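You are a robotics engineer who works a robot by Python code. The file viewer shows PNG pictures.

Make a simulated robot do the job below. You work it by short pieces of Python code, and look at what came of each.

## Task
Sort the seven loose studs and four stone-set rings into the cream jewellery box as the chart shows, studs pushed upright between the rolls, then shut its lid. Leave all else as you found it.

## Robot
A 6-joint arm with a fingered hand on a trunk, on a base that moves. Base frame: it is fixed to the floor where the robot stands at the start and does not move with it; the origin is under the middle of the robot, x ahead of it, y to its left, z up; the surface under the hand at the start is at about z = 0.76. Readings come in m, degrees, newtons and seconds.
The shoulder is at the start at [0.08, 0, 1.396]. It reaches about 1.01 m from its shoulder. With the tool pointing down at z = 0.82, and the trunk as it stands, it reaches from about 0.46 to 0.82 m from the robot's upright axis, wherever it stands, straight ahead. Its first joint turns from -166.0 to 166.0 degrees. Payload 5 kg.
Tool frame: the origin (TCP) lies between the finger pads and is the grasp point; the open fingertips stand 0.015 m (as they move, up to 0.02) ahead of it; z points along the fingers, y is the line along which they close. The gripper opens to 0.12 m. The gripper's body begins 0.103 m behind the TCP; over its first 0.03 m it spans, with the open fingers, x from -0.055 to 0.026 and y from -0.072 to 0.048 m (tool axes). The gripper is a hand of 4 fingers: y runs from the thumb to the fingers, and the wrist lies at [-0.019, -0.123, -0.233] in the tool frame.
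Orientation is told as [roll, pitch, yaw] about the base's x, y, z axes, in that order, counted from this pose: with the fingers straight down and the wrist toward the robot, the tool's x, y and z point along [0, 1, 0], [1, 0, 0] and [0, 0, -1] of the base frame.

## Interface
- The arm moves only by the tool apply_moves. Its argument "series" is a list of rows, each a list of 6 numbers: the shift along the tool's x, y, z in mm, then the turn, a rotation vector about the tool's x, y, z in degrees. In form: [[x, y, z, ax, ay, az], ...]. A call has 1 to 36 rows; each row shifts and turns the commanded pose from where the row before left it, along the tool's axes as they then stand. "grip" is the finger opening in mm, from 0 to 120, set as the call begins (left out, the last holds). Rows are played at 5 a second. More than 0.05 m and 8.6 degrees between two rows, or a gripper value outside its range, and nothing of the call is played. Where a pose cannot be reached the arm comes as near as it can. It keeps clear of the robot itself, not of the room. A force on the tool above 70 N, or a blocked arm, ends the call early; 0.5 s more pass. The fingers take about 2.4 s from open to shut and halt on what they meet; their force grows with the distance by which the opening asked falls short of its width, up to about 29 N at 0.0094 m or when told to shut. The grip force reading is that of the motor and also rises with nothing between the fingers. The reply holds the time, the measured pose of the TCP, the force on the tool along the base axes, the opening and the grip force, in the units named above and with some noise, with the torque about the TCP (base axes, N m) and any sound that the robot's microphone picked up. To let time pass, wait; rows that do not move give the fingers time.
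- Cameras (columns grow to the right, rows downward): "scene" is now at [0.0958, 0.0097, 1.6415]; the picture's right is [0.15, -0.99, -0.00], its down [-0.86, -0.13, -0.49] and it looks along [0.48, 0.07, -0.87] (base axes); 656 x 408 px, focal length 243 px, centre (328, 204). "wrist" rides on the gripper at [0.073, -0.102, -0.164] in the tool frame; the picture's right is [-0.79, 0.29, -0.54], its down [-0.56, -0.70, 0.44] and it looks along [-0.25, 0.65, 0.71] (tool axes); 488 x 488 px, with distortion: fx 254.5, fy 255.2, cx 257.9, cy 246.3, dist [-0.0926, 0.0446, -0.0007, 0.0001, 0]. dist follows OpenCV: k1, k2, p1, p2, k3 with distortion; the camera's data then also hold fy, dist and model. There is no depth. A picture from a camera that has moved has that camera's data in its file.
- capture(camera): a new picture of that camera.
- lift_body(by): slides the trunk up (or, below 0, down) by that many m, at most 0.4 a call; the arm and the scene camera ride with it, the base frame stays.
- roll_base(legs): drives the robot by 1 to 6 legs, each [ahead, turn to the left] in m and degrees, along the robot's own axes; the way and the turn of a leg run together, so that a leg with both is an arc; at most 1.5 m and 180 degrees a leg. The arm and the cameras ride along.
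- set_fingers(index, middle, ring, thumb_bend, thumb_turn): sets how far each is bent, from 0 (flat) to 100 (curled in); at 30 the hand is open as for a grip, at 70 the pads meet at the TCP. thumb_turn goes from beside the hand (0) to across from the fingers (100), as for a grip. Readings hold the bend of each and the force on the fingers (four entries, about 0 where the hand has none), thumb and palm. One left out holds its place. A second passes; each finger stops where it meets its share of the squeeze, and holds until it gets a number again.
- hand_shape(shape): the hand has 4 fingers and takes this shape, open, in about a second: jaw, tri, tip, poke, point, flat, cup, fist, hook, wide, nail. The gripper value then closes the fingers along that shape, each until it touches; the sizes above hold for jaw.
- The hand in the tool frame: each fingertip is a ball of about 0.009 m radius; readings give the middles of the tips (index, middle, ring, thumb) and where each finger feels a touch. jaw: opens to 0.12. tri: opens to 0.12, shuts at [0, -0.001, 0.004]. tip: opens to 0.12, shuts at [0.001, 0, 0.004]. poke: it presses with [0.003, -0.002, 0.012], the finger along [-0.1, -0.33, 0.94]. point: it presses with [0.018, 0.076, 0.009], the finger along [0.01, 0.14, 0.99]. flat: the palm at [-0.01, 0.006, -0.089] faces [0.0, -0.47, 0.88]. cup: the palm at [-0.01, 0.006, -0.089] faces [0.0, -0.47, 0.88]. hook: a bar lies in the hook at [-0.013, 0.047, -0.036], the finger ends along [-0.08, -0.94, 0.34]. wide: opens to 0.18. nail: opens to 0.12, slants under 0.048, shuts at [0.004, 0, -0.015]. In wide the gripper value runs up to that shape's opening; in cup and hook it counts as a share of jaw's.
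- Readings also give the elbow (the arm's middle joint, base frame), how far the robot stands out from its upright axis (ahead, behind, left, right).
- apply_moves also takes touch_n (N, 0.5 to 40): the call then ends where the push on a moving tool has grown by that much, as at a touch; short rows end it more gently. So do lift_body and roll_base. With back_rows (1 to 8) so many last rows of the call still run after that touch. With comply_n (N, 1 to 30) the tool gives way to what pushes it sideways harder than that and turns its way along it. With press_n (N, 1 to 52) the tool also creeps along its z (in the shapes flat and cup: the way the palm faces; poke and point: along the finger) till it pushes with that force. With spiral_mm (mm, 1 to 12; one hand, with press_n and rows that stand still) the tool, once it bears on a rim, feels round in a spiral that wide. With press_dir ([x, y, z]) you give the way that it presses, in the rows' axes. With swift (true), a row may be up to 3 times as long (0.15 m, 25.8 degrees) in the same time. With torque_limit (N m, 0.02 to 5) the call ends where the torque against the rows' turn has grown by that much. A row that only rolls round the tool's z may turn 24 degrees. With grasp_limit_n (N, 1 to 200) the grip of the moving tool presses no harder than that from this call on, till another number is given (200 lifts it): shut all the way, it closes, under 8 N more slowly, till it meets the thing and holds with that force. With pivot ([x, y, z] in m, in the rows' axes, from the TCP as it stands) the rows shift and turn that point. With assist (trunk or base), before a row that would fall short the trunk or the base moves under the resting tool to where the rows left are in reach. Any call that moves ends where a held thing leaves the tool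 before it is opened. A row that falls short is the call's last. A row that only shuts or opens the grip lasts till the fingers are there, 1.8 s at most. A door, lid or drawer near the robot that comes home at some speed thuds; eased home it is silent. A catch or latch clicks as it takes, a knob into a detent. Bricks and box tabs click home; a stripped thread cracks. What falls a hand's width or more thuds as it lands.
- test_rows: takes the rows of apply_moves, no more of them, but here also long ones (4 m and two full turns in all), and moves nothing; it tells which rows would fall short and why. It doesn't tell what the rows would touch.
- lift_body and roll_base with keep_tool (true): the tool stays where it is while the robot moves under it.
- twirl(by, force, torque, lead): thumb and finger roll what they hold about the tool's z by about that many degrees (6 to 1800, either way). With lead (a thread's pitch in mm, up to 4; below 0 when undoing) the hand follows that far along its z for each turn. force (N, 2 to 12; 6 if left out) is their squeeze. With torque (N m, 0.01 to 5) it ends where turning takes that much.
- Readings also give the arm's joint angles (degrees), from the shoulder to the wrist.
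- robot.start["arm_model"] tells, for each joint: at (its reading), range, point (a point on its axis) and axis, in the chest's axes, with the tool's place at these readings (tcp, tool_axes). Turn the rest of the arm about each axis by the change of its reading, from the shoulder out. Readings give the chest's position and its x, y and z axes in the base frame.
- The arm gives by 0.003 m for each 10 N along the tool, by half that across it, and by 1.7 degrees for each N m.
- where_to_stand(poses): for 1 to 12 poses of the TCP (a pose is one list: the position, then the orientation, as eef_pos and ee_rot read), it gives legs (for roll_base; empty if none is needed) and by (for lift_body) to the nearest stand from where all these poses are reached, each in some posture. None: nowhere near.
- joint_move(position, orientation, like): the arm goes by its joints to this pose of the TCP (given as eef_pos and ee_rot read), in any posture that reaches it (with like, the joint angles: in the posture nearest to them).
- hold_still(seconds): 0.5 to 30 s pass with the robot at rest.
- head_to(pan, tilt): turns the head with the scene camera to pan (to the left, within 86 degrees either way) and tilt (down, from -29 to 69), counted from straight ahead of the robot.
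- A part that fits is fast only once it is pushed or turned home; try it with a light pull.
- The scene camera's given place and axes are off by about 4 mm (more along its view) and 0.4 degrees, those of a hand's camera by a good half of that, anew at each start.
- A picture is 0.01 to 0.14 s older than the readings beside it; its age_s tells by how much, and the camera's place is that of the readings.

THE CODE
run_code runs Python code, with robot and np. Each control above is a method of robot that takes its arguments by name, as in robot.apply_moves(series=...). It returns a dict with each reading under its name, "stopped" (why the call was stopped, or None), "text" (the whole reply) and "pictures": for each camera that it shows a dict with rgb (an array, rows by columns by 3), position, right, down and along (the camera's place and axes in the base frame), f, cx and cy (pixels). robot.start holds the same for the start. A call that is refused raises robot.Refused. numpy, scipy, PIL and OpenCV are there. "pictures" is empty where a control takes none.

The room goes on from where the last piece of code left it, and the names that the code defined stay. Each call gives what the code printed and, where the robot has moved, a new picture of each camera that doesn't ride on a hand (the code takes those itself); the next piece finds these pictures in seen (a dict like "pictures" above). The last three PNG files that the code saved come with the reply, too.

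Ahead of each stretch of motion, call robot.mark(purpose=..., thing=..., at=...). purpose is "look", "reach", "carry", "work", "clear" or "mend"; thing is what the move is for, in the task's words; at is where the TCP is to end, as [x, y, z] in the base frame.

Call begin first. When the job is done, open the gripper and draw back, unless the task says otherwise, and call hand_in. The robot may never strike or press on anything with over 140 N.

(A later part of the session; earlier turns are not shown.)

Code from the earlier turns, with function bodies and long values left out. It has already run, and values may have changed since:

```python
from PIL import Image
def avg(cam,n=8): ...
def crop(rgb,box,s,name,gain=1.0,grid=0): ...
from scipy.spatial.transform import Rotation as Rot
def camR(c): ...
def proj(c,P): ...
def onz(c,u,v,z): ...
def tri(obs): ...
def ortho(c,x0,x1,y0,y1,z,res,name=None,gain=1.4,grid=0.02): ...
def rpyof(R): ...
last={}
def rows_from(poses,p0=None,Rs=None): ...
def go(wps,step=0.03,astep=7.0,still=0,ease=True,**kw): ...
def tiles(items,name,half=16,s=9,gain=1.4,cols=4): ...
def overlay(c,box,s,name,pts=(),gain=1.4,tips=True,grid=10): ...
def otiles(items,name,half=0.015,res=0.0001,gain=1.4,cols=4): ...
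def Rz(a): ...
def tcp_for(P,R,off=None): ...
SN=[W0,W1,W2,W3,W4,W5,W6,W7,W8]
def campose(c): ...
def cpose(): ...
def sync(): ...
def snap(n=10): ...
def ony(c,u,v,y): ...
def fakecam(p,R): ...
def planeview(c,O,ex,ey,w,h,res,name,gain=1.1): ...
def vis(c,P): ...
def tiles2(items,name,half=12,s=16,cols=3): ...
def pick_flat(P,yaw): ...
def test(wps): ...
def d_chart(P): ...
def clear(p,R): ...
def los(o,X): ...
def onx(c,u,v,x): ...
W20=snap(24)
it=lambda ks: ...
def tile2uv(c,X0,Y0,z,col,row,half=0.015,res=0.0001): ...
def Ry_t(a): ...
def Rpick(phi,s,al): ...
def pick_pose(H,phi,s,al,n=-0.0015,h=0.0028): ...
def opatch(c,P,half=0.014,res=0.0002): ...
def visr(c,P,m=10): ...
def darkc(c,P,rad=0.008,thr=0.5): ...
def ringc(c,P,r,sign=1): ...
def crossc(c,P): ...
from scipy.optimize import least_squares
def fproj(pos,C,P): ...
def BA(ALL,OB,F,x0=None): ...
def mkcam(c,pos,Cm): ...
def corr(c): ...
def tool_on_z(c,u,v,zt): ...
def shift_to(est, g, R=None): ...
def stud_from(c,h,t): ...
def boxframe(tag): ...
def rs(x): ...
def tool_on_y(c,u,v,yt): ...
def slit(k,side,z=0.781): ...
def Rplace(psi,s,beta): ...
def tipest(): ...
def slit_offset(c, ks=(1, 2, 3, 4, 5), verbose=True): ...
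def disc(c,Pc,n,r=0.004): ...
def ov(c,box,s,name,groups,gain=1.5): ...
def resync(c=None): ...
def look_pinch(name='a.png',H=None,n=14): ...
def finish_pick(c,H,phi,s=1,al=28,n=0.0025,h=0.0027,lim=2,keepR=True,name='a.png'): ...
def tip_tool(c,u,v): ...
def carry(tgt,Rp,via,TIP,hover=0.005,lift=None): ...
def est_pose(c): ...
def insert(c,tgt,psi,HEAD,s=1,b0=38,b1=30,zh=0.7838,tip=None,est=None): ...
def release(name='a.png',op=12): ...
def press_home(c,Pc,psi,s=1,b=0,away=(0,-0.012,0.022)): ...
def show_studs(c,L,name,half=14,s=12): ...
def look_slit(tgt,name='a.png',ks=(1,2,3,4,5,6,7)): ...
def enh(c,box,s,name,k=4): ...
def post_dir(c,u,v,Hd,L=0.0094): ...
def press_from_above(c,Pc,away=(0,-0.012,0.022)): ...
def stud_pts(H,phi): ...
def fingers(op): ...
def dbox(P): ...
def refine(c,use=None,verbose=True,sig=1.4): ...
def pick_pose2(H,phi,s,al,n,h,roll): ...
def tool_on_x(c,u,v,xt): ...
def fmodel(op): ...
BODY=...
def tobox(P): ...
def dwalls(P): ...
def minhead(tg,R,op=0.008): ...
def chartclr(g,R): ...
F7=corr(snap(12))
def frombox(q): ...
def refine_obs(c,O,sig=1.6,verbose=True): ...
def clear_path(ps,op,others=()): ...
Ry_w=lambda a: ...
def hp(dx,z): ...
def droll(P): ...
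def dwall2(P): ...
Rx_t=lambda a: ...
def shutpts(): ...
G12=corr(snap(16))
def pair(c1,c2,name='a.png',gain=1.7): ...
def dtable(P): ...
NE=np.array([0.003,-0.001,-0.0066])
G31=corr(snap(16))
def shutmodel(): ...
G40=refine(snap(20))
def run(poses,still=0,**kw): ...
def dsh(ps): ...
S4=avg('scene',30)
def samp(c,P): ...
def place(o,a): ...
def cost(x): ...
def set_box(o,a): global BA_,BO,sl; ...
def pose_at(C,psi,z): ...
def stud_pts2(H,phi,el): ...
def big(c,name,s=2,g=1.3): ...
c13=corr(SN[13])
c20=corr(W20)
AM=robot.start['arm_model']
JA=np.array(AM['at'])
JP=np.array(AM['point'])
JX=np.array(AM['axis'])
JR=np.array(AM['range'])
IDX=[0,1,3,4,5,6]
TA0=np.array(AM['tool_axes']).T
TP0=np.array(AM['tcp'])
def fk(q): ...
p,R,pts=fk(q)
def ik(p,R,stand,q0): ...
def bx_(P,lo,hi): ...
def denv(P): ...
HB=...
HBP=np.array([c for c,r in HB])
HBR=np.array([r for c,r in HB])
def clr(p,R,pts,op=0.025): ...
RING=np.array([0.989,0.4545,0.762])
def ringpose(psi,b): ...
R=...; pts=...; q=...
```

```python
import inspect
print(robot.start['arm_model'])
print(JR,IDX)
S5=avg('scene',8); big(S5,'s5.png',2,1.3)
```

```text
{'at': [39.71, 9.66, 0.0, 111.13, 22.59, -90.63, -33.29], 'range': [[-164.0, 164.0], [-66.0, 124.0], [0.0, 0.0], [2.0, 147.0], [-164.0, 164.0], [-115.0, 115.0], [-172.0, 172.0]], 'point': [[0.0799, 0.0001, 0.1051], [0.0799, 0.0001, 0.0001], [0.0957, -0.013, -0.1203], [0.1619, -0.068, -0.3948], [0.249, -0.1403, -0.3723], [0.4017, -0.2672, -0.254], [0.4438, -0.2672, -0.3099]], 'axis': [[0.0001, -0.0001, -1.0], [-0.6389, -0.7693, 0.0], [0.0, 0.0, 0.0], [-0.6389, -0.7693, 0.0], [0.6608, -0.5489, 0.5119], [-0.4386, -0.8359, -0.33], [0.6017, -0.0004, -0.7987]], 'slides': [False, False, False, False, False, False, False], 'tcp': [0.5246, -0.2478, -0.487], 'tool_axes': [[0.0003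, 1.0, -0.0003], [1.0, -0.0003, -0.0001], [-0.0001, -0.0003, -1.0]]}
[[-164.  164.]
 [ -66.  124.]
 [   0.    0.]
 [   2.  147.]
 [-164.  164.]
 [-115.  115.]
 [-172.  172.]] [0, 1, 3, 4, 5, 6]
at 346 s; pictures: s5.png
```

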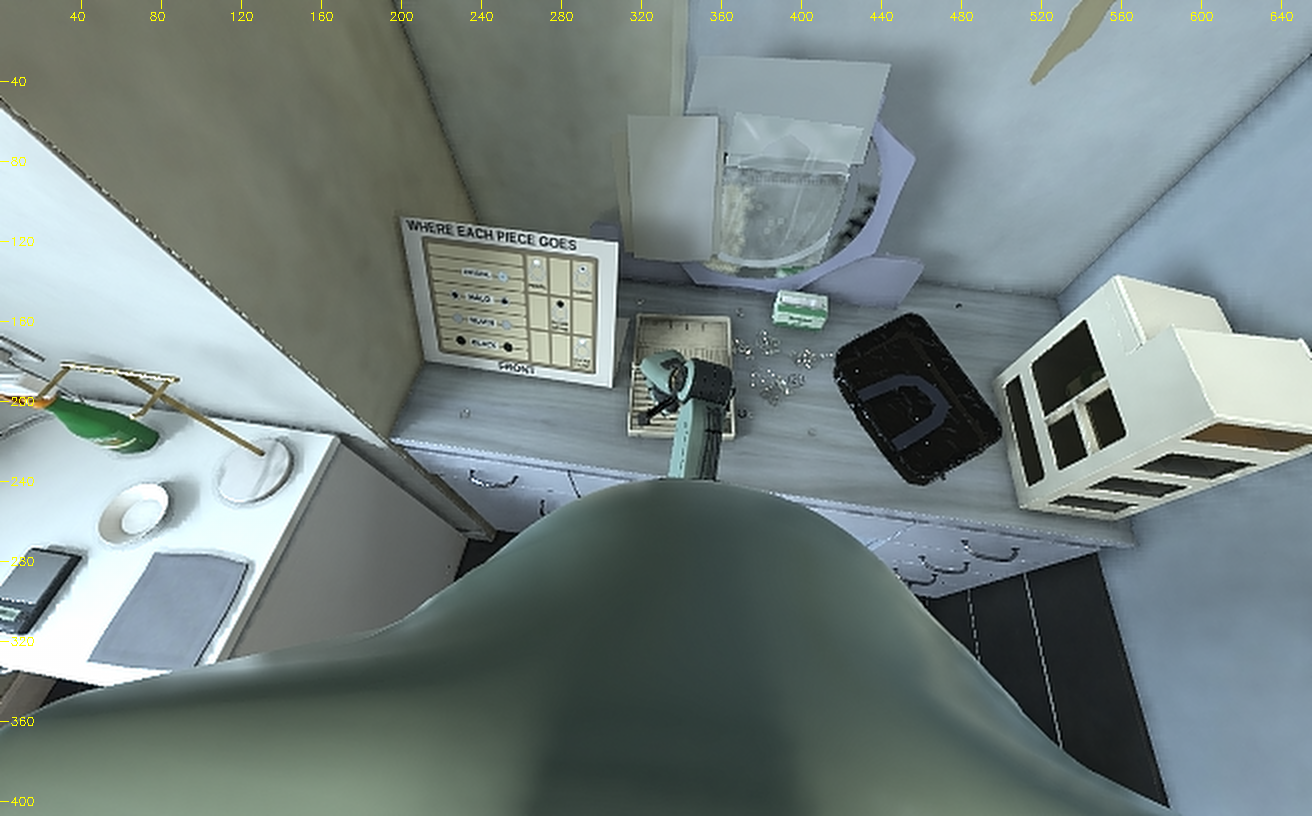

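```python
for uv in [(232,206),(405,215),(371,206),(478,152),(370,156),(320,150)]:
    print(uv,onz(S5,*uv,0.762).round(3))
print(len(SN))
def best_views(P,n=4):
    out=[]
    for i,c in enumerate(SN):
        q=(np.array(P)-np.array(c['position']))@camR(c)
        if q[2]<=0.02: continue
        if np.hypot(q[0],q[1])/q[2]>1.2: continue
        uv=proj(c,P)[0]
        if 10<uv[0]<478 and 10<uv[1]<478: out.append((np.linalg.norm(q),i,uv.round()))
    out.sort(key=lambda t:t[0]); return out[:n]
for P in [onz(S5,232,206,0.762),onz(S5,405,215,0.762),onz(S5,478,152,0.762),RING]:
    print(np.round(P,3),best_views(P,6))
```

```text
(232, 206) [0.515 0.474 0.762]
(405, 215) [ 0.579 -0.233  0.762]
(371, 206) [ 0.6   -0.094  0.762]
(478, 152) [ 0.967 -0.576  0.762]
(370, 156) [ 0.867 -0.073  0.762]
(320, 150) [0.868 0.164 0.762]
155
[0.515 0.474 0.762] [(np.float64(0.23165972478476596), 14, array([233., 303.])), (np.float64(0.27925896466729816), 112, array([ 19., 123.])), (np.float64(0.28640089238914734), 119, array([119., 114.])), (np.float64(0.2864425288585125), 118, array([120., 114.])), (np.float64(0.28815173711944553), 117, array([121., 117.])), (np.float64(0.2896841910698823), 120, array([120., 121.]))]
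[ 0.579 -0.233  0.762] [(np.float64(0.19524878368821788), 4, array([215., 250.])), (np.float64(0.19525018590041776), 3, array([215., 249.])), (np.float64(0.1957509586876429), 56, array([297., 326.])), (np.float64(0.19592722584452427), 55, array([297., 326.])), (np.float64(0.20155877796633861), 54, array([294., 325.])), (np.float64(0.20527516118018055), 2, array([207., 257.]))]
[ 0.967 -0.576  0.762] [(np.float64(0.5054947693896089), 21, array([277., 217.])), (np.float64(0.5054947693896089), 22, array([277., 217.])), (np.float64(0.6412537998020232), 3, array([420., 210.])), (np.float64(0.6412927839802316), 4, array([420., 210.])), (np.float64(0.6439485734934346), 2, array([414., 214.])), (np.float64(0.6465127402870507), 23, array([379., 292.]))]
[0.989 0.454 0.762] [(np.float64(0.5602961538329528), 24, array([97., 83.])), (np.float64(0.5967771862261494), 147, array([26., 92.])), (np.float64(0.5968911877386025), 148, array([26., 92.])), (np.float64(0.5976759824520305), 146, array([32., 95.])), (np.float64(0.6168448184105949), 111, array([325.,  66.])), (np.float64(0.6169043523918438), 110, array([325.,  66.]))]
at 346 s; pictures: none, as the robot has not moved
```

```python
tiles2([(SN[14],233,303,'A14'),(SN[119],119,114,'A119'),(SN[4],215,250,'B4'),(SN[56],297,326,'B56'),(SN[21],277,217,'C21'),(SN[24],97,83,'R24')],'t.png',half=18,s=11,cols=3)
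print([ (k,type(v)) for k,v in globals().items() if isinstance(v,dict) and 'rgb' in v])
for i in [24,25,26,27,28]:
    print(i,np.round(SN[i]['position'],3),proj(SN[i],RING).round())
```

```text
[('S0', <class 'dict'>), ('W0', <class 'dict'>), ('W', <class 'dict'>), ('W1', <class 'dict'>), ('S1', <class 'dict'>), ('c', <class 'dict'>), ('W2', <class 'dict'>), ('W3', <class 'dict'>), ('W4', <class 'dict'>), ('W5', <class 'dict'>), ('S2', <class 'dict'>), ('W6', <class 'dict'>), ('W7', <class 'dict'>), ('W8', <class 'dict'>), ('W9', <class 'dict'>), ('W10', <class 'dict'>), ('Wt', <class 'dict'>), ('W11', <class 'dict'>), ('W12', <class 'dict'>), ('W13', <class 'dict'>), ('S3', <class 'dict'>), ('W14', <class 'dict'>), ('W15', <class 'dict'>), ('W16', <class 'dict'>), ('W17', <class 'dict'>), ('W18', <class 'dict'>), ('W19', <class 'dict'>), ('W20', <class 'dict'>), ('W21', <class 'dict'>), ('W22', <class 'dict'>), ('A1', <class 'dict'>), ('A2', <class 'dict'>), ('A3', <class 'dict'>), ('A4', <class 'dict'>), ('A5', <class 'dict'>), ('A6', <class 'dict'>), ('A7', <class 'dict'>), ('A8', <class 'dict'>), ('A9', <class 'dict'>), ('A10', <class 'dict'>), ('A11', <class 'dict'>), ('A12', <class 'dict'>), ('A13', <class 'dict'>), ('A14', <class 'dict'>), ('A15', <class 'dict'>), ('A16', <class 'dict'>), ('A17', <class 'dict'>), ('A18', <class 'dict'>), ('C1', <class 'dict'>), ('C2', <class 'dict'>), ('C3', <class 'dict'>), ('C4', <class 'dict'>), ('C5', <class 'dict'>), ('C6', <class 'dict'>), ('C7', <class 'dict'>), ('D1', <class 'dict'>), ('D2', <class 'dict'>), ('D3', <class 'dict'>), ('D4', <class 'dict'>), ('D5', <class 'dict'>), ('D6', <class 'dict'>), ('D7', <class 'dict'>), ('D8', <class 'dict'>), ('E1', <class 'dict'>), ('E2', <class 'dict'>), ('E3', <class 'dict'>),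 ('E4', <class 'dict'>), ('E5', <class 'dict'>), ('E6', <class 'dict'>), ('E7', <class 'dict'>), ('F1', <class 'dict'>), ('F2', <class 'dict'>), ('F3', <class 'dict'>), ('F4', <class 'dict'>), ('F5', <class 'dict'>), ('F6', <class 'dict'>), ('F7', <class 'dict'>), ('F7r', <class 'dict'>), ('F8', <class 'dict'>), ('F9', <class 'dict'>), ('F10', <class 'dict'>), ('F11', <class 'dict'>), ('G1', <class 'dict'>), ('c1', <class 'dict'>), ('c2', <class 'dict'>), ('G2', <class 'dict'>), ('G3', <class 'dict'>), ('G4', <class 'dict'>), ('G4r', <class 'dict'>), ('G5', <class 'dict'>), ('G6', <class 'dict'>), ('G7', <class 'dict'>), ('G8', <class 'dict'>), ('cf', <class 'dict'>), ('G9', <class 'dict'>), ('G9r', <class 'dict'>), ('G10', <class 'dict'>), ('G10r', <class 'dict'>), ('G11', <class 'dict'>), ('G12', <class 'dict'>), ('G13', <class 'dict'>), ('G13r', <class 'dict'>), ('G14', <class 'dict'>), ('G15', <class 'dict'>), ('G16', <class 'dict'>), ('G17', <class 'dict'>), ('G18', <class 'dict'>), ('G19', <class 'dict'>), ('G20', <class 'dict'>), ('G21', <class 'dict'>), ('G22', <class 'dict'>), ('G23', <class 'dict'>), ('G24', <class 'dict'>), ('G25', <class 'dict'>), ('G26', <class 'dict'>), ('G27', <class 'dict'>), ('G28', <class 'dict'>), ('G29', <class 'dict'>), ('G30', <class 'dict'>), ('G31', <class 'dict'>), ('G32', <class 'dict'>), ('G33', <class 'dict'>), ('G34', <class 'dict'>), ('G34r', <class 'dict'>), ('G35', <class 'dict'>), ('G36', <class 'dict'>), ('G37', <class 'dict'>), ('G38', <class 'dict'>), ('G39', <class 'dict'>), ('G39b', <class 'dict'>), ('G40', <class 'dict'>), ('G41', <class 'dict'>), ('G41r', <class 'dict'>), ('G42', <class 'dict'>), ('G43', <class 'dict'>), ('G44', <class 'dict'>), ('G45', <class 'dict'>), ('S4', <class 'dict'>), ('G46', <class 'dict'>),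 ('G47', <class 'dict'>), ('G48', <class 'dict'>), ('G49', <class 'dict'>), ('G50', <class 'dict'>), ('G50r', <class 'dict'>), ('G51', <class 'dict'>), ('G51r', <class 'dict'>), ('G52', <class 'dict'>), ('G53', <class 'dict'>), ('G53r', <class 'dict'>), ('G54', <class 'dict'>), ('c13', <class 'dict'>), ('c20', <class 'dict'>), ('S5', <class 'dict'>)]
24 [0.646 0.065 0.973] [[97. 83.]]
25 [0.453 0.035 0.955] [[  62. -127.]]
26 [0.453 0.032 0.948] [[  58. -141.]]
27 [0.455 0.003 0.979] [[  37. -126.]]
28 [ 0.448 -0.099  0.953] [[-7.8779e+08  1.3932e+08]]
at 346 s; pictures: t.png
```

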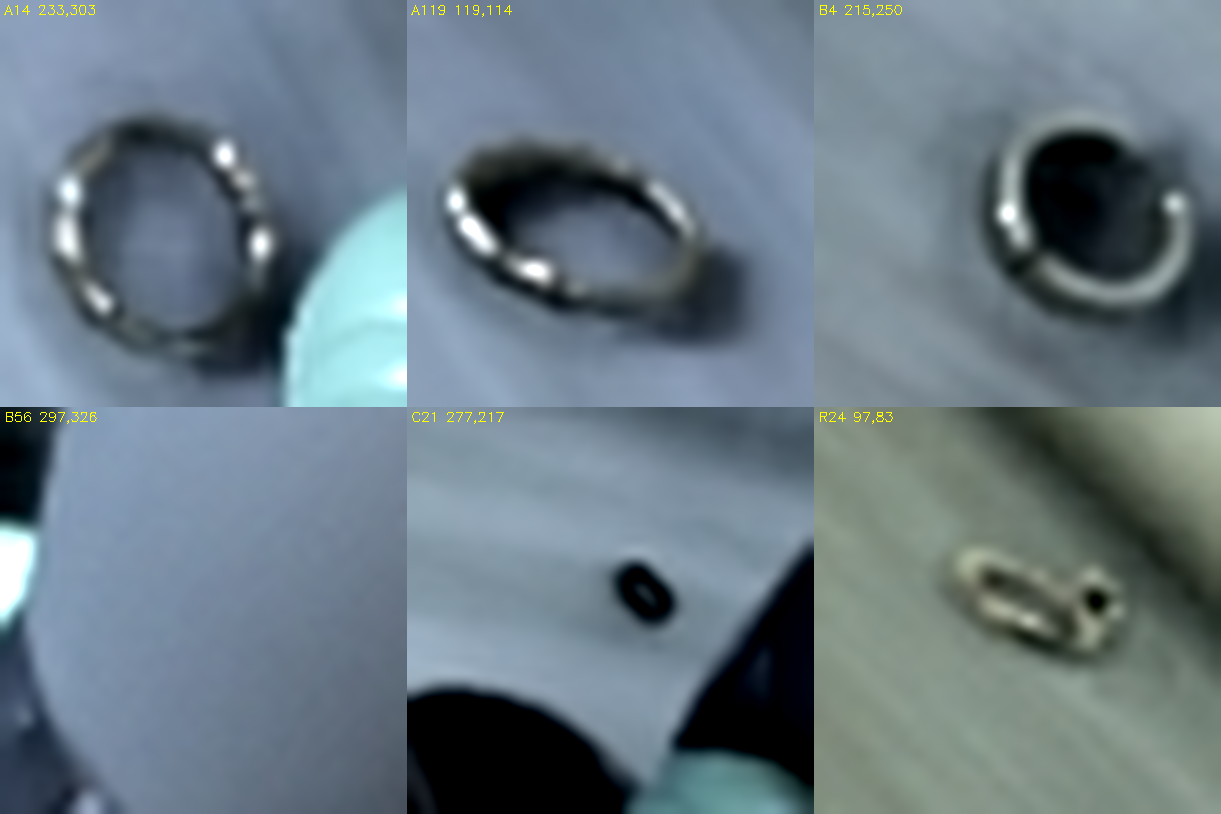

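```python
big(SN[24],'a.png',2,1.3); big(SN[147],'b.png',2,1.3); crop(S5['rgb'],(180,0,480,280),4,'c.png',1.3,20)
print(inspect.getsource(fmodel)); print(HBP,HBR); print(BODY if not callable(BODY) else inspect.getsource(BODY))
```

```text
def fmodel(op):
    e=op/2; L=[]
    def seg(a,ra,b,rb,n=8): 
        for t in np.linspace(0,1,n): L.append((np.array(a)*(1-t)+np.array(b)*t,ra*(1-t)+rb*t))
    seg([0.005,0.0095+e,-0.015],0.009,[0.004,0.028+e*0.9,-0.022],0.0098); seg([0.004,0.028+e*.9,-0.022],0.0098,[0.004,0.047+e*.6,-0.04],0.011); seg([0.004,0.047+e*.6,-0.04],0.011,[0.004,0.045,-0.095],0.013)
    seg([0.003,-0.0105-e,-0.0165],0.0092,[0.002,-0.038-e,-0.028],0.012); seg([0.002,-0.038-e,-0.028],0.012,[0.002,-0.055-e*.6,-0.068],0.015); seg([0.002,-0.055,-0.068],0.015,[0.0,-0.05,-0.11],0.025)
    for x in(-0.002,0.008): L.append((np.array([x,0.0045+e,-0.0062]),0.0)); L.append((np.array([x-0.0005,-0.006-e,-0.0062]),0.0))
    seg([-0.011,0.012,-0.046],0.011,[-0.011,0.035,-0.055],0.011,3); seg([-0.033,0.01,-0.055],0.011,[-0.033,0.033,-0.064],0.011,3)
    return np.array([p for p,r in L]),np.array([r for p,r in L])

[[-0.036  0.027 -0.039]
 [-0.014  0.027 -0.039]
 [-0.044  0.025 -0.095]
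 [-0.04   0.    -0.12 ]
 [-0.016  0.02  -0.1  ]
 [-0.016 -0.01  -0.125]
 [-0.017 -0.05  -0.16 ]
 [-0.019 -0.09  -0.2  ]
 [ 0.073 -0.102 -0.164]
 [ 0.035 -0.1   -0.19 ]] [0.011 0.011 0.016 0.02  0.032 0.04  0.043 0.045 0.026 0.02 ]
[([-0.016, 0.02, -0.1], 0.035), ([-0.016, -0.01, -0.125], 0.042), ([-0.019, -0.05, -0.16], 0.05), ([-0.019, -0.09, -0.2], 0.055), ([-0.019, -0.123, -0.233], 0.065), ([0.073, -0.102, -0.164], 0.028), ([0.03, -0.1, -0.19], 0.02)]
at 346 s; pictures: a.png, b.png, c.png
```

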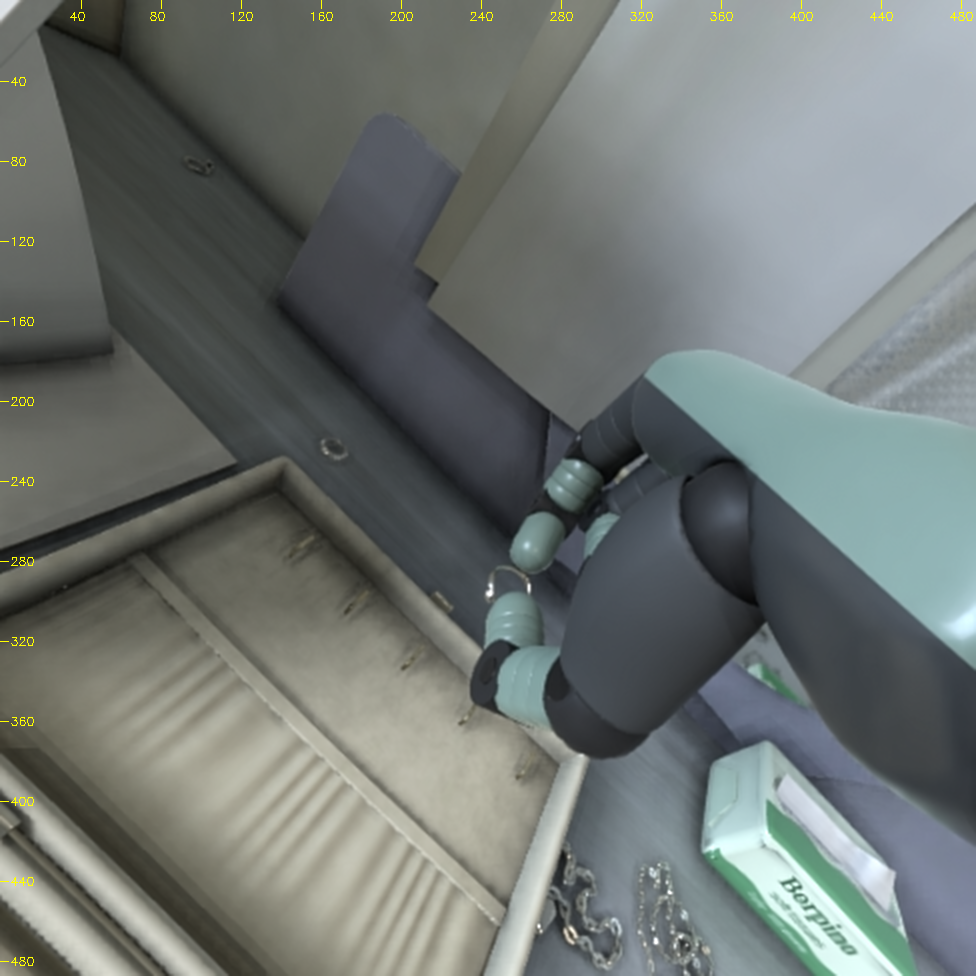

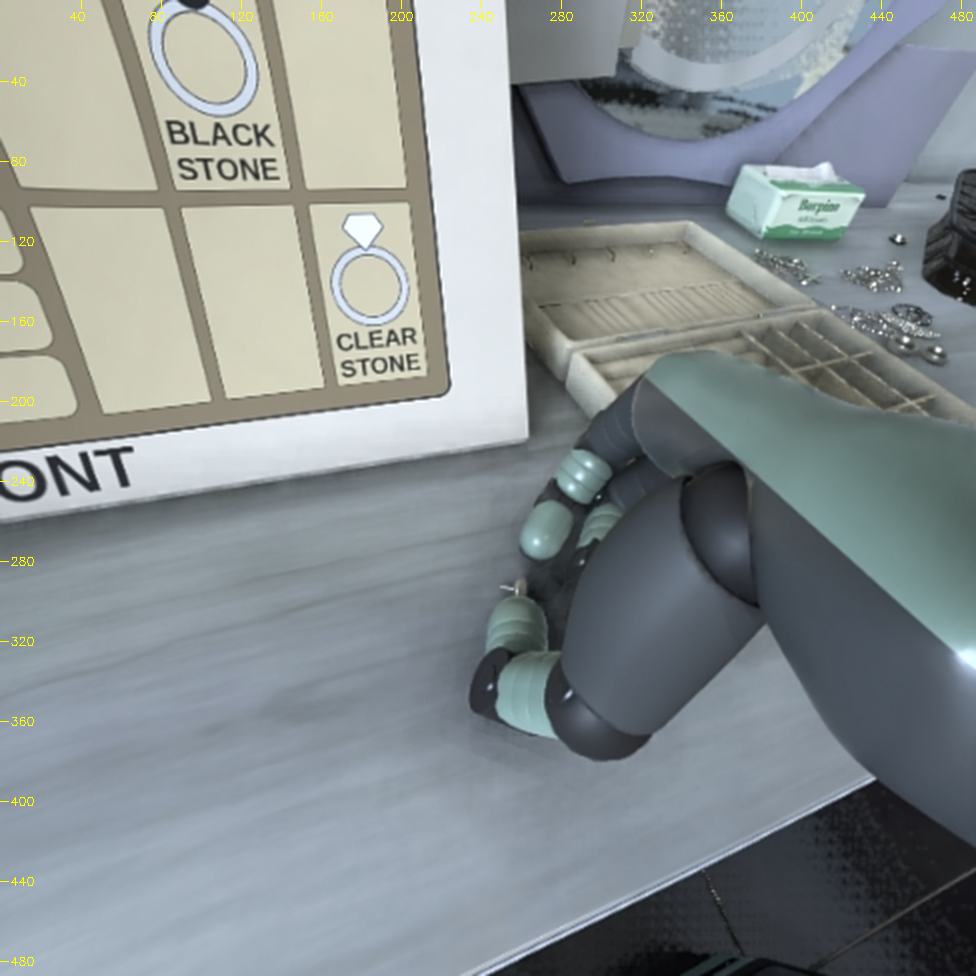

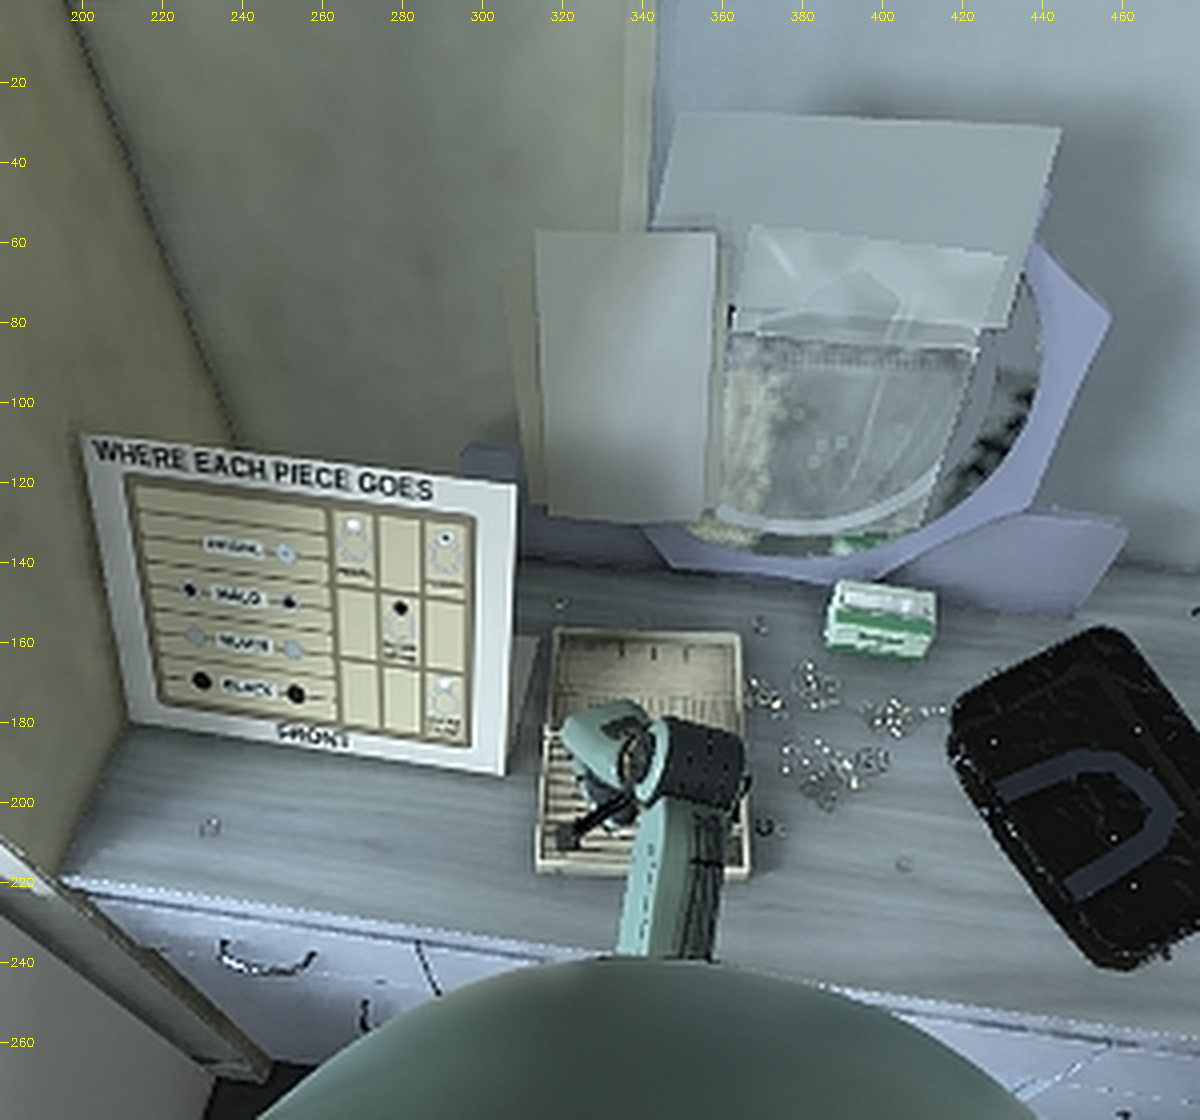

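```python
def clr2(p,R,pts,op=0.025):
    Pm,Rm=fmodel(op); t=np.linspace(0,1,24)[:,None]
    arm=np.vstack([pts[1]+(pts[3]-pts[1])*t,pts[4]+(pts[5]-pts[4])*t,pts[3]+(pts[4]-pts[3])*t]); ar=np.r_[np.full(24,0.06),np.full(24,0.045),np.full(24,0.055)]
    hp=p+np.vstack([Pm,HBP])@R.T; hr=np.r_[Rm,HBR]
    da,dh=denv(arm),denv(hp)
    return {k:round(float((da[k]-ar).min())*1000) for k in da},{k:round(float((dh[k]-hr).min())*1000) for k in dh}
def best_z(p,R,x,y,th,elb=22):
    best=None; q0=[-45,45,0,30,0,-50,0]
    for z in np.arange(1.30,1.561,0.005):
        q,e,pts=ik(p,R,(x,y,th,z),q0)
        if e<0.5 and q[3]>=elb: best=(z,q,pts); q0=q
        elif best is not None: break
    return best
for x in (0.42,0.46,0.50):
  for y in (-0.09,-0.12):
    for psi,b in ((75,17),(85,15),(95,13)):
        p,R=ringpose(psi,b); r=best_z(p,R,x,y,0)
        if r is None: print(x,y,psi,b,None); continue
        a,h=clr2(p,R,r[2]); print(x,y,psi,b,'z%.3f'%r[0],r[1].round(0),'arm',a['chart'],a['panel'],a['foot'],a['wall'],'hand',h['chart'],h['foot'],h['wall'])
```

```text
0.42 -0.09 75 17 z1.425 [-47.  43.   0.  25.  10. -28. -41.] arm -9 42 44 76 hand 105 44 1
0.42 -0.09 85 15 z1.410 [-44.  44.   0.  26.  25. -35. -62.] arm -11 19 36 48 hand 119 36 3
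0.42 -0.09 95 13 z1.385 [-42.  46.   0.  25.  33. -44. -76.] arm -10 -1 34 19 hand 137 33 6
0.42 -0.12 75 17 z1.395 [-48.  46.   0.  23.   7. -29. -37.] arm -13 39 44 76 hand 105 44 1
0.42 -0.12 85 15 z1.380 [-46.  47.   0.  24.  22. -35. -58.] arm -18 15 36 48 hand 119 36 3
0.42 -0.12 95 13 z1.355 [-44.  50.   0.  22.  31. -44. -73.] arm -11 -5 34 19 hand 137 33 6
0.46 -0.09 75 17 z1.460 [-49.  40.   0.  24.   7. -24. -37.] arm 5 37 44 76 hand 105 44 1
0.46 -0.09 85 15 z1.450 [-47.  41.   0.  24.  26. -29. -62.] arm 8 14 36 48 hand 119 36 3
0.46 -0.09 95 13 z1.430 [-44.  43.   0.  24.  35. -38. -77.] arm 12 -6 34 19 hand 137 33 6
0.46 -0.12 75 17 z1.430 [-51.  42.   0.  24.   4. -27. -32.] arm -4 34 44 76 hand 105 44 1
0.46 -0.12 85 15 z1.420 [-49.  43.   0.  24.  21. -31. -56.] arm -2 10 36 48 hand 119 36 3
0.46 -0.12 95 13 z1.400 [-46.  46.   0.  23.  32. -39. -73.] arm 6 -10 34 19 hand 137 33 6
0.5 -0.09 75 17 z1.490 [-53.  37.   0.  23.   2. -20. -30.] arm 19 31 44 76 hand 105 44 1
0.5 -0.09 85 15 z1.480 [-50.  37.   0.  26.  24. -26. -59.] arm 19 8 36 48 hand 119 36 3
0.5 -0.09 95 13 z1.465 [-47.  39.   0.  24.  35. -34. -77.] arm 27 -12 34 19 hand 137 33 6
0.5 -0.12 75 17 z1.460 [-54.  39.   0.  25.  -1. -24. -25.] arm 7 28 44 76 hand 105 44 1
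0.5 -0.12 85 15 z1.455 [-52.  41.   0.  23.  21. -27. -54.] arm 16 4 36 48 hand 119 36 3
0.5 -0.12 95 13 z1.435 [-49.  41.   0.  26.  31. -36. -71.] arm 19 -16 34 19 hand 137 33 6
at 346 s; pictures: none, as the robot has not moved
```

```python
allc={('SN%d'%i):c for i,c in enumerate(SN)}
for k,v in list(globals().items()):
    if isinstance(v,dict) and 'rgb' in v and 'dist' in v and not any(v is c for c in SN) and k[0] in 'WA': allc[k]=v
def vis(c,P):
    q=(np.array(P)-np.array(c['position']))@camR(c)
    if q[2]<=0.02 or np.hypot(q[0],q[1])/q[2]>1.45: return False
    uv=proj(c,P)[0]; return 0<uv[0]<488 and 0<uv[1]<488
T={'bF':[0.29,0,0.2],'bFL':[0.29,0.3,0.2],'bFR':[0.29,-0.3,0.2],'bL':[0,0.338,0.1],'bR':[0,-0.338,0.1],'col':[-0.1,0,0.7],'kL':[0.46,0.255,0.2],'kR':[0.46,-0.48,0.2]}
for k,c in allc.items():
    s=[n for n,P in T.items() if vis(c,P)]
    if len(s)>=3: print(k,np.round(c['position'],2),s)
```

```text
SN34 [ 0.48 -0.09  0.94] ['bFR', 'bR', 'kR']
SN35 [ 0.48 -0.09  0.94] ['bFR', 'bR', 'kR']
SN36 [ 0.48 -0.09  0.94] ['bFR', 'bR', 'kR']
SN37 [ 0.48 -0.09  0.96] ['bFR', 'bR', 'kR']
SN54 [ 0.49 -0.25  0.94] ['bF', 'bFL', 'kL']
SN55 [ 0.49 -0.25  0.93] ['bF', 'bFL', 'kL']
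SN56 [ 0.49 -0.25  0.93] ['bF', 'bFL', 'kL']
SN64 [ 0.66 -0.09  0.94] ['bF', 'bFR', 'bR', 'kR']
SN65 [ 0.66 -0.09  0.94] ['bF', 'bFR', 'bR', 'kR']
SN66 [ 0.66 -0.09  0.94] ['bF', 'bFR', 'bR', 'kR']
SN74 [ 0.57 -0.03  0.94] ['bF', 'bFR', 'bR', 'kR']
SN75 [ 0.56 -0.03  0.94] ['bF', 'bFR', 'bR', 'kR']
SN76 [ 0.56 -0.06  0.95] ['bF', 'bFR', 'bR', 'kR']
SN77 [ 0.56 -0.05  0.95] ['bF', 'bFR', 'bR', 'kR']
SN78 [ 0.56 -0.05  0.95] ['bF', 'bFR', 'bR', 'kR']
SN79 [0.59 0.28 0.9 ] ['bF', 'bFR', 'bR', 'kR']
SN80 [0.59 0.28 0.9 ] ['bF', 'bFR', 'bR', 'kR']
SN81 [0.59 0.28 0.9 ] ['bF', 'bFR', 'bR', 'kR']
SN82 [0.59 0.28 0.89] ['bF', 'bFR', 'bR', 'kR']
SN83 [0.59 0.28 0.89] ['bF', 'bFR', 'bR', 'kR']
SN84 [0.59 0.28 0.89] ['bF', 'bFR', 'bR', 'kR']
SN85 [0.59 0.24 0.94] ['bF', 'bFR', 'bR', 'kL', 'kR']
SN86 [0.59 0.22 0.96] ['bF', 'bFR', 'bR', 'kL', 'kR']
SN99 [0.55 0.23 0.96] ['bF', 'bFR', 'bR', 'kL', 'kR']
SN100 [0.56 0.24 0.95] ['bF', 'bFR', 'bR', 'kL', 'kR']
SN101 [0.56 0.24 0.94] ['bF', 'bFR', 'bR', 'kL', 'kR']
SN103 [0.54 0.23 0.96] ['bF', 'bFR', 'bR', 'kL', 'kR']
SN123 [0.44 0.19 0.94] ['bFL', 'bL', 'kL']
SN124 [0.45 0.19 0.94] ['bFL', 'bL', 'kL']
SN125 [0.45 0.19 0.94] ['bFL', 'bL', 'kL']
SN132 [ 0.5  -0.23  0.94] ['bF', 'bFL', 'bFR', 'bL', 'bR', 'kL']
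SN133 [ 0.51 -0.23  0.94] ['bF', 'bFL', 'bFR', 'bL', 'bR', 'kL']
SN134 [ 0.51 -0.23  0.94] ['bF', 'bFL', 'bFR', 'bL', 'bR', 'kL']
SN135 [ 0.5  -0.22  0.97] ['bF', 'bFL', 'bFR', 'bL', 'kL']
SN145 [0.46 0.28 0.94] ['bF', 'bFR', 'kL', 'kR']
SN146 [0.45 0.27 0.94] ['bFR', 'kL', 'kR']
SN147 [0.45 0.26 0.94] ['bFR', 'kL', 'kR']
SN148 [0.45 0.26 0.94] ['bFR', 'kL', 'kR']
A7 [ 0.48 -0.09  0.94] ['bFR', 'bR', 'kR']
A8 [ 0.48 -0.08  0.94] ['bFR', 'bR', 'kR']
A9 [ 0.48 -0.08  0.94] ['bFR', 'bR', 'kR']
A10 [ 0.48 -0.08  0.96] ['bFR', 'bR', 'kR']
at 346 s; pictures: none, as the robot has not moved
```

```python
big(SN[133],'a.png',2,1.6); big(SN[124],'b.png',2,1.6); big(SN[145],'c.png',2,1.6)
```

```text
at 346 s; pictures: a.png, b.png, c.png
```

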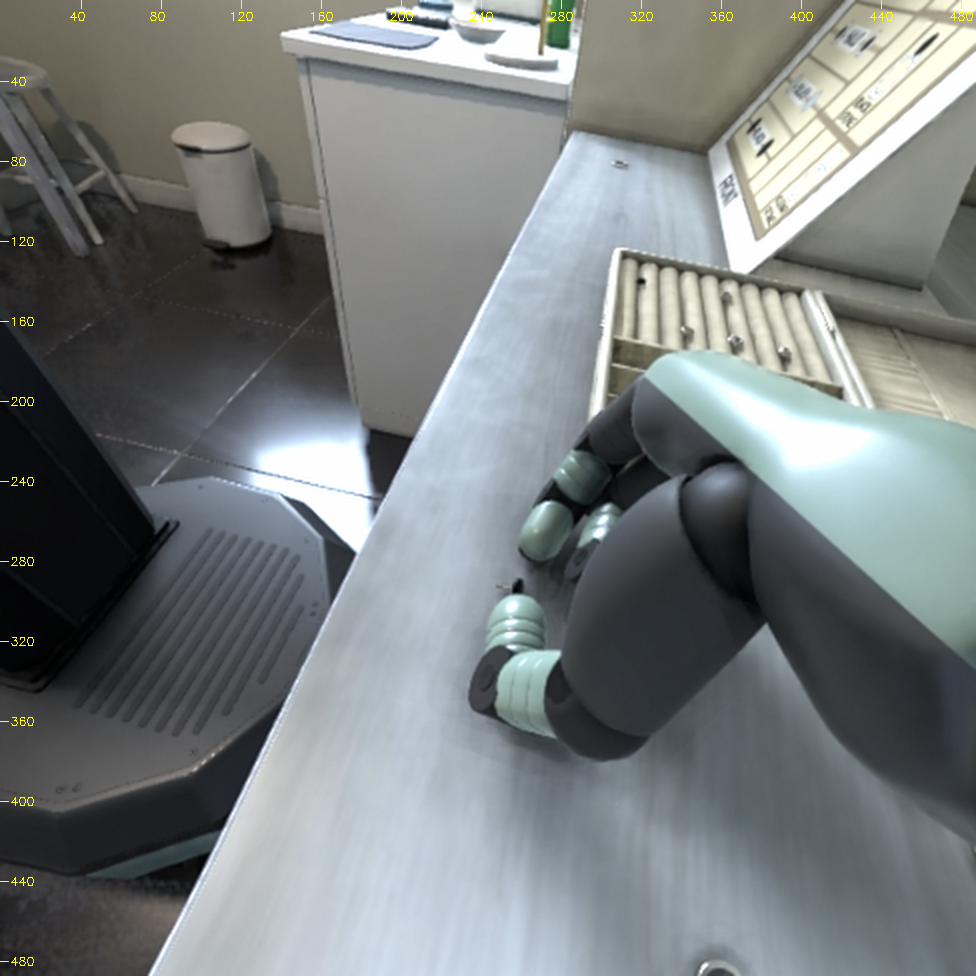

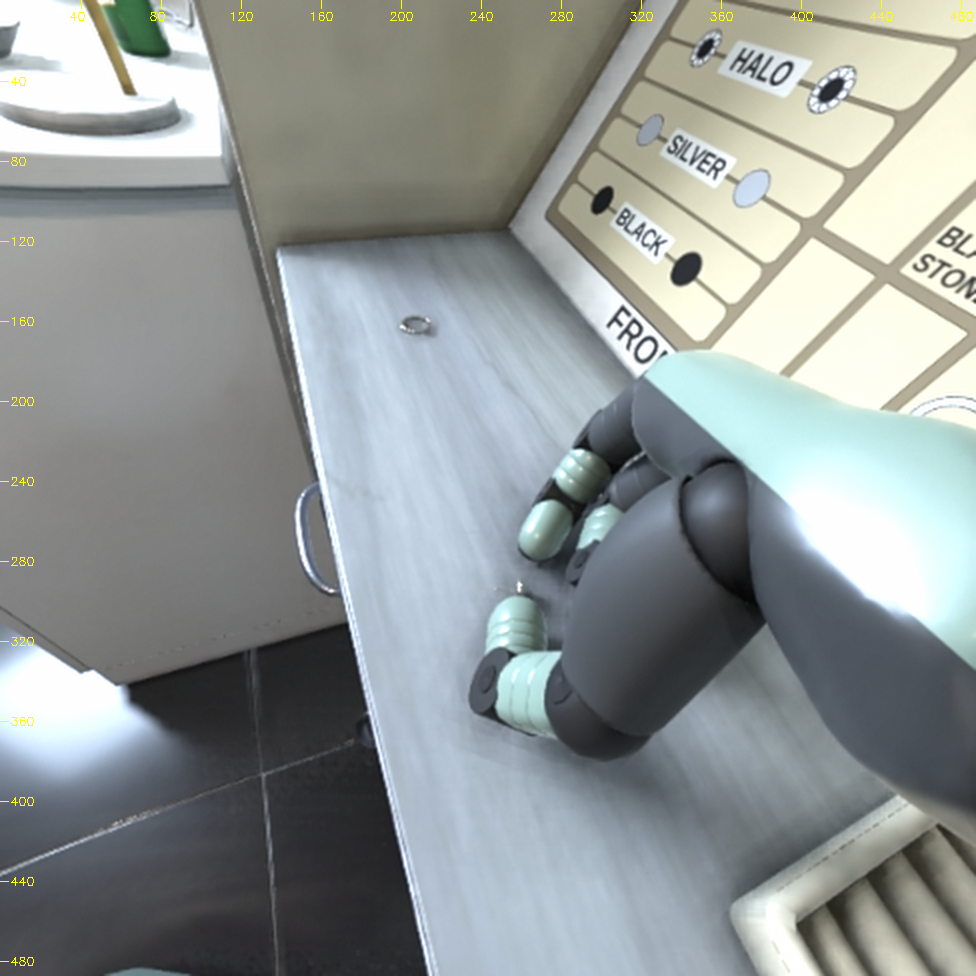

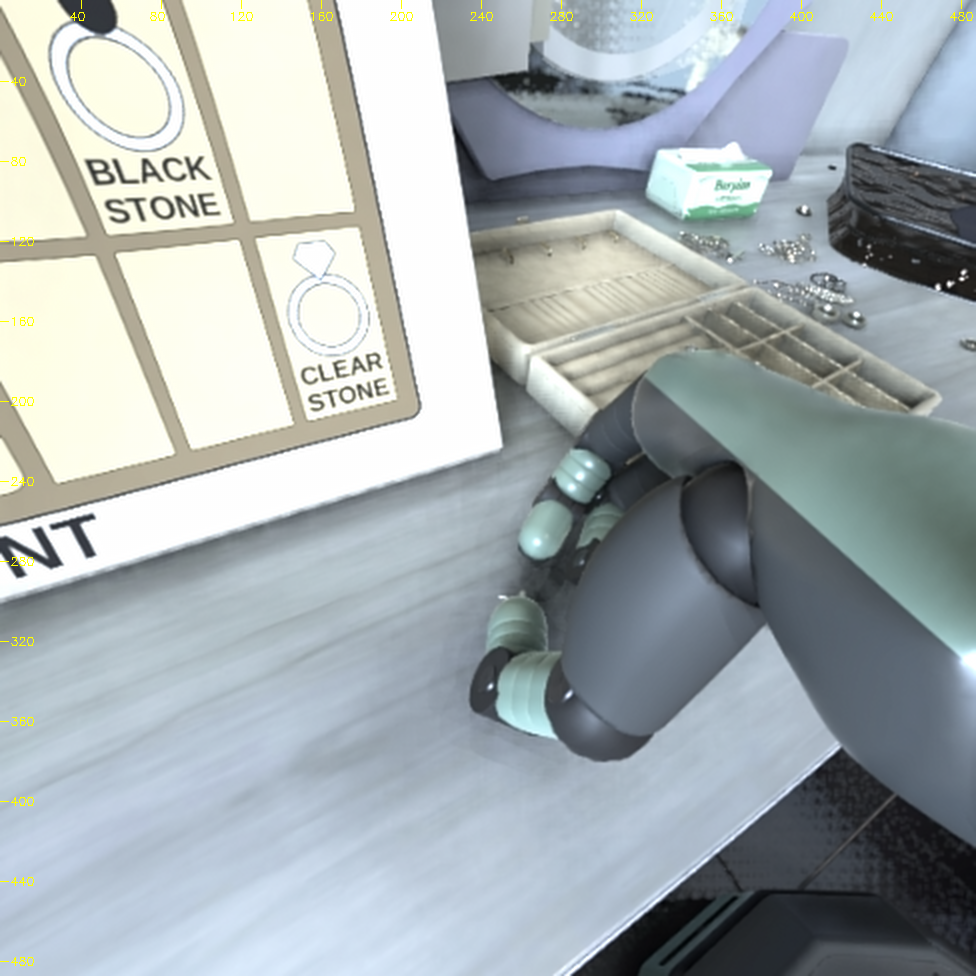

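```python
a=ortho(SN[133],-0.4,0.5,-0.45,0.45,0.25,0.002,None,2.0,0.1); b=ortho(SN[65],-0.4,0.5,-0.45,0.45,0.25,0.002,None,2.0,0.1); c_=ortho(SN[99],-0.4,0.5,-0.45,0.45,0.25,0.002,None,2.0,0.1)
Image.fromarray(np.hstack([a,b,c_])).save('a.png')
big(SN[65],'b.png',2,1.8); big(SN[99],'c.png',2,1.8)
```

```text
at 346 s; pictures: a.png, b.png, c.png
```

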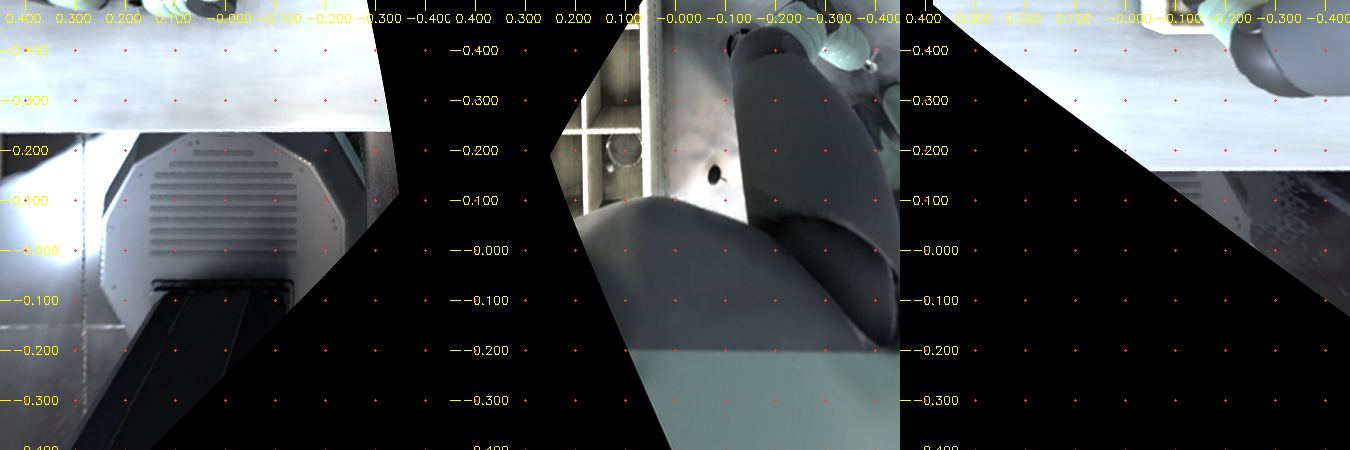

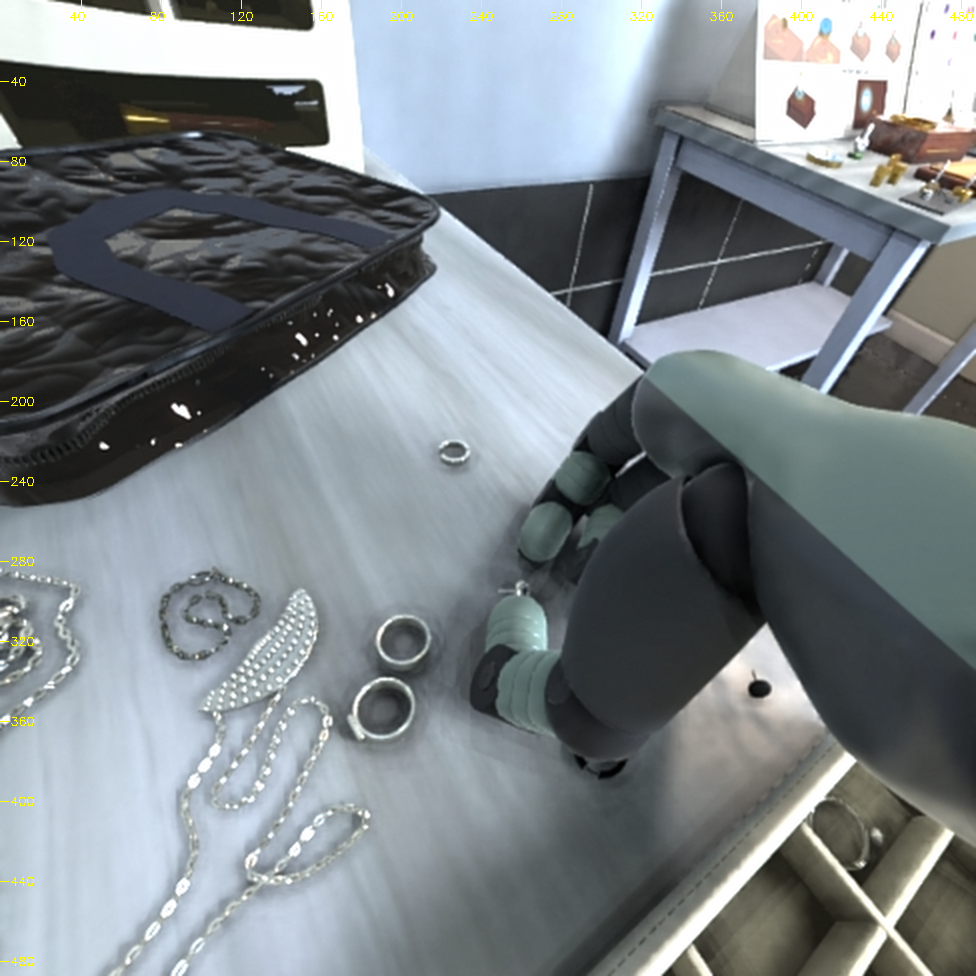

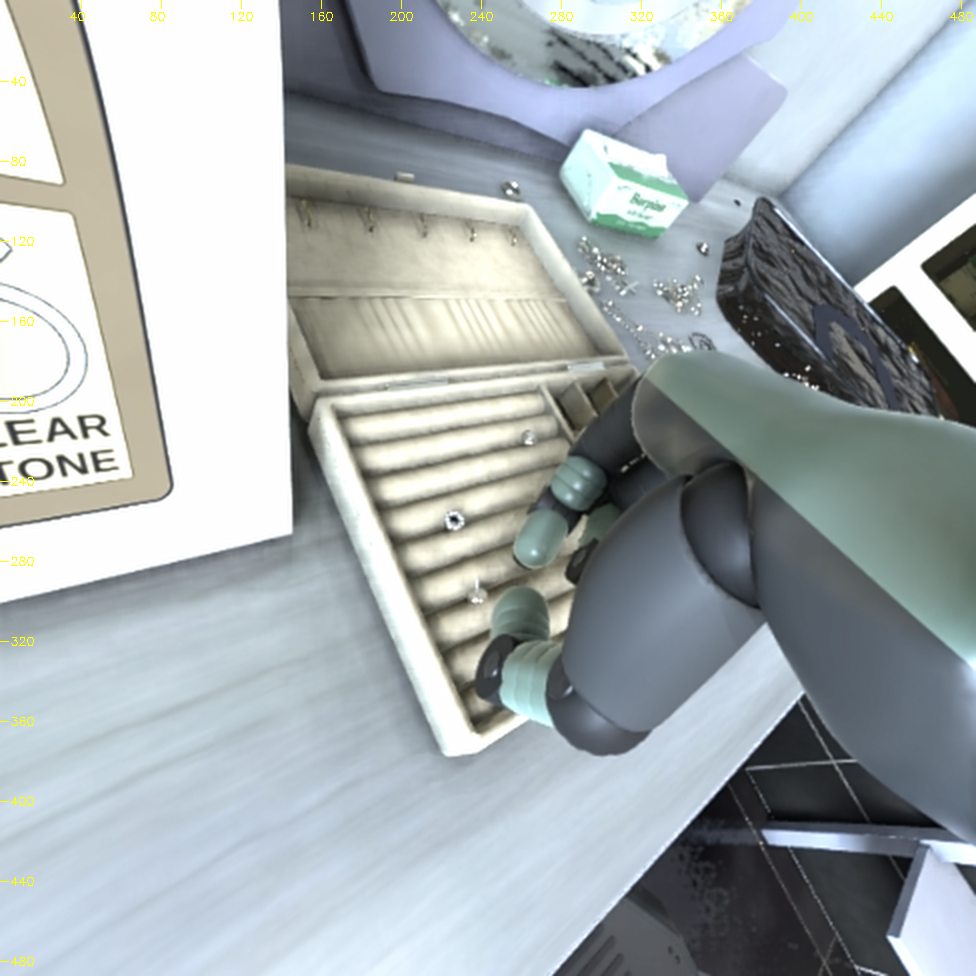

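```python
a=S5['rgb']; crop(a,(200,215,330,290),8,'a.png',1.5,10); crop(a,(400,235,540,320),8,'b.png',1.5,10)
for uv in [(284,235),(290,249),(457,261),(440,273),(463,297),(452,289)]:
    print(uv,onx(S5,*uv,0.46).round(3))
stand=(0.48,-0.10,0,1.46)
p,R=ringpose(82,17); q=[-45,20,0,90,0,-80,-40]
for dz in (0.34,0.28,0.22,0.16,0.12,0.08,0.05,0.02,0):
    pp=p+[-0.02*min(1,dz/0.08),0,dz]; q,e,pts=ik(pp,R,stand,q); a_,h=clr2(pp,R,pts); print(dz,round(e,1),q.round(0),'arm',a_['chart'],a_['panel'],a_['foot'],a_['wall'],'hand',h['chart'],h['stand'],h['foot'],h['wall'],h['left'],pts[3].round(2))
for rel in ([0.36,0.38,1.12],[0.40,0.42,1.12],[0.38,0.45,1.12]):
    pp=np.array(rel)+[0.48,-0.10,0]; q,e,pts=ik(pp,R,stand,[-45,20,0,90,0,-80,-40]); print(rel,round(e,1),q.round(0),clr2(pp,R,pts),pts[3].round(2))
```

```text
(284, 235) [0.46  0.257 0.659]
(290, 249) [0.46  0.256 0.474]
(457, 261) [ 0.46  -0.48   0.642]
(440, 273) [ 0.46 -0.49  0.44]
(463, 297) [ 0.46  -0.806  0.001]
(452, 289) [ 0.46  -0.668  0.163]
0.34 0.0 [-52.  35.   0.  92.   6. -87. -34.] arm 91 48 250 82 hand 190 258 222 24 78 [0.73 0.11 1.15]
0.28 0.0 [-52.  31.   0.  88.   6. -79. -35.] arm 70 35 228 82 hand 134 213 171 24 78 [0.71 0.09 1.13]
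0.22 0.0 [-52.  29.   0.  82.   6. -71. -36.] arm 44 33 210 82 hand 82 176 127 24 78 [0.7  0.08 1.12]
0.16 0.0 [-52.  27.   0.  74.   7. -62. -37.] arm 22 33 182 82 hand 43 132 100 24 78 [0.7  0.07 1.12]
0.12 0.0 [-52.  27.   0.  68.   7. -55. -38.] arm 11 33 149 82 hand 38 94 87 24 78 [0.7  0.07 1.11]
0.08 0.0 [-52.  28.   0.  60.   8. -48. -39.] arm 1 33 113 82 hand 55 58 84 24 78 [0.7  0.07 1.12]
0.05 0.0 [-51.  30.   0.  51.   9. -42. -41.] arm -5 28 84 75 hand 77 40 70 16 78 [0.71 0.08 1.13]
0.02 0.0 [-50.  33.   0.  40.  12. -34. -45.] arm -6 23 55 67 hand 99 33 49 9 78 [0.72 0.1  1.14]
0 0.0 [-50.  38.   0.  27.  16. -26. -49.] arm 4 20 37 62 hand 113 37 38 4 78 [0.74 0.12 1.16]
[0.36, 0.38, 1.12] 0.0 [ -51.   14.    0.  136.    7. -110.  -32.] ({'chart': 126, 'stand': 250, 'panel': 111, 'foot': 273, 'wall': 216, 'left': 390}, {'chart': 110, 'stand': 226, 'panel': 76, 'foot': 231, 'wall': 157, 'left': 253}) [0.65 0.01 1.07]
[0.4, 0.42, 1.12] 0.0 [ -50.   20.    0.  126.    7. -106.  -33.] ({'chart': 105, 'stand': 236, 'panel': 97, 'foot': 259, 'wall': 176, 'left': 350}, {'chart': 132, 'stand': 234, 'panel': 59, 'foot': 219, 'wall': 117, 'left': 213}) [0.67 0.03 1.09]
[0.38, 0.45, 1.12] 0.0 [ -55.   21.    0.  124.    4. -105.  -30.] ({'chart': 103, 'stand': 228, 'panel': 122, 'foot': 267, 'wall': 196, 'left': 320}, {'chart': 120, 'stand': 229, 'panel': 94, 'foot': 228, 'wall': 137, 'left': 183}) [0.66 0.05 1.09]
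at 346 s; pictures: a.png, b.png
```

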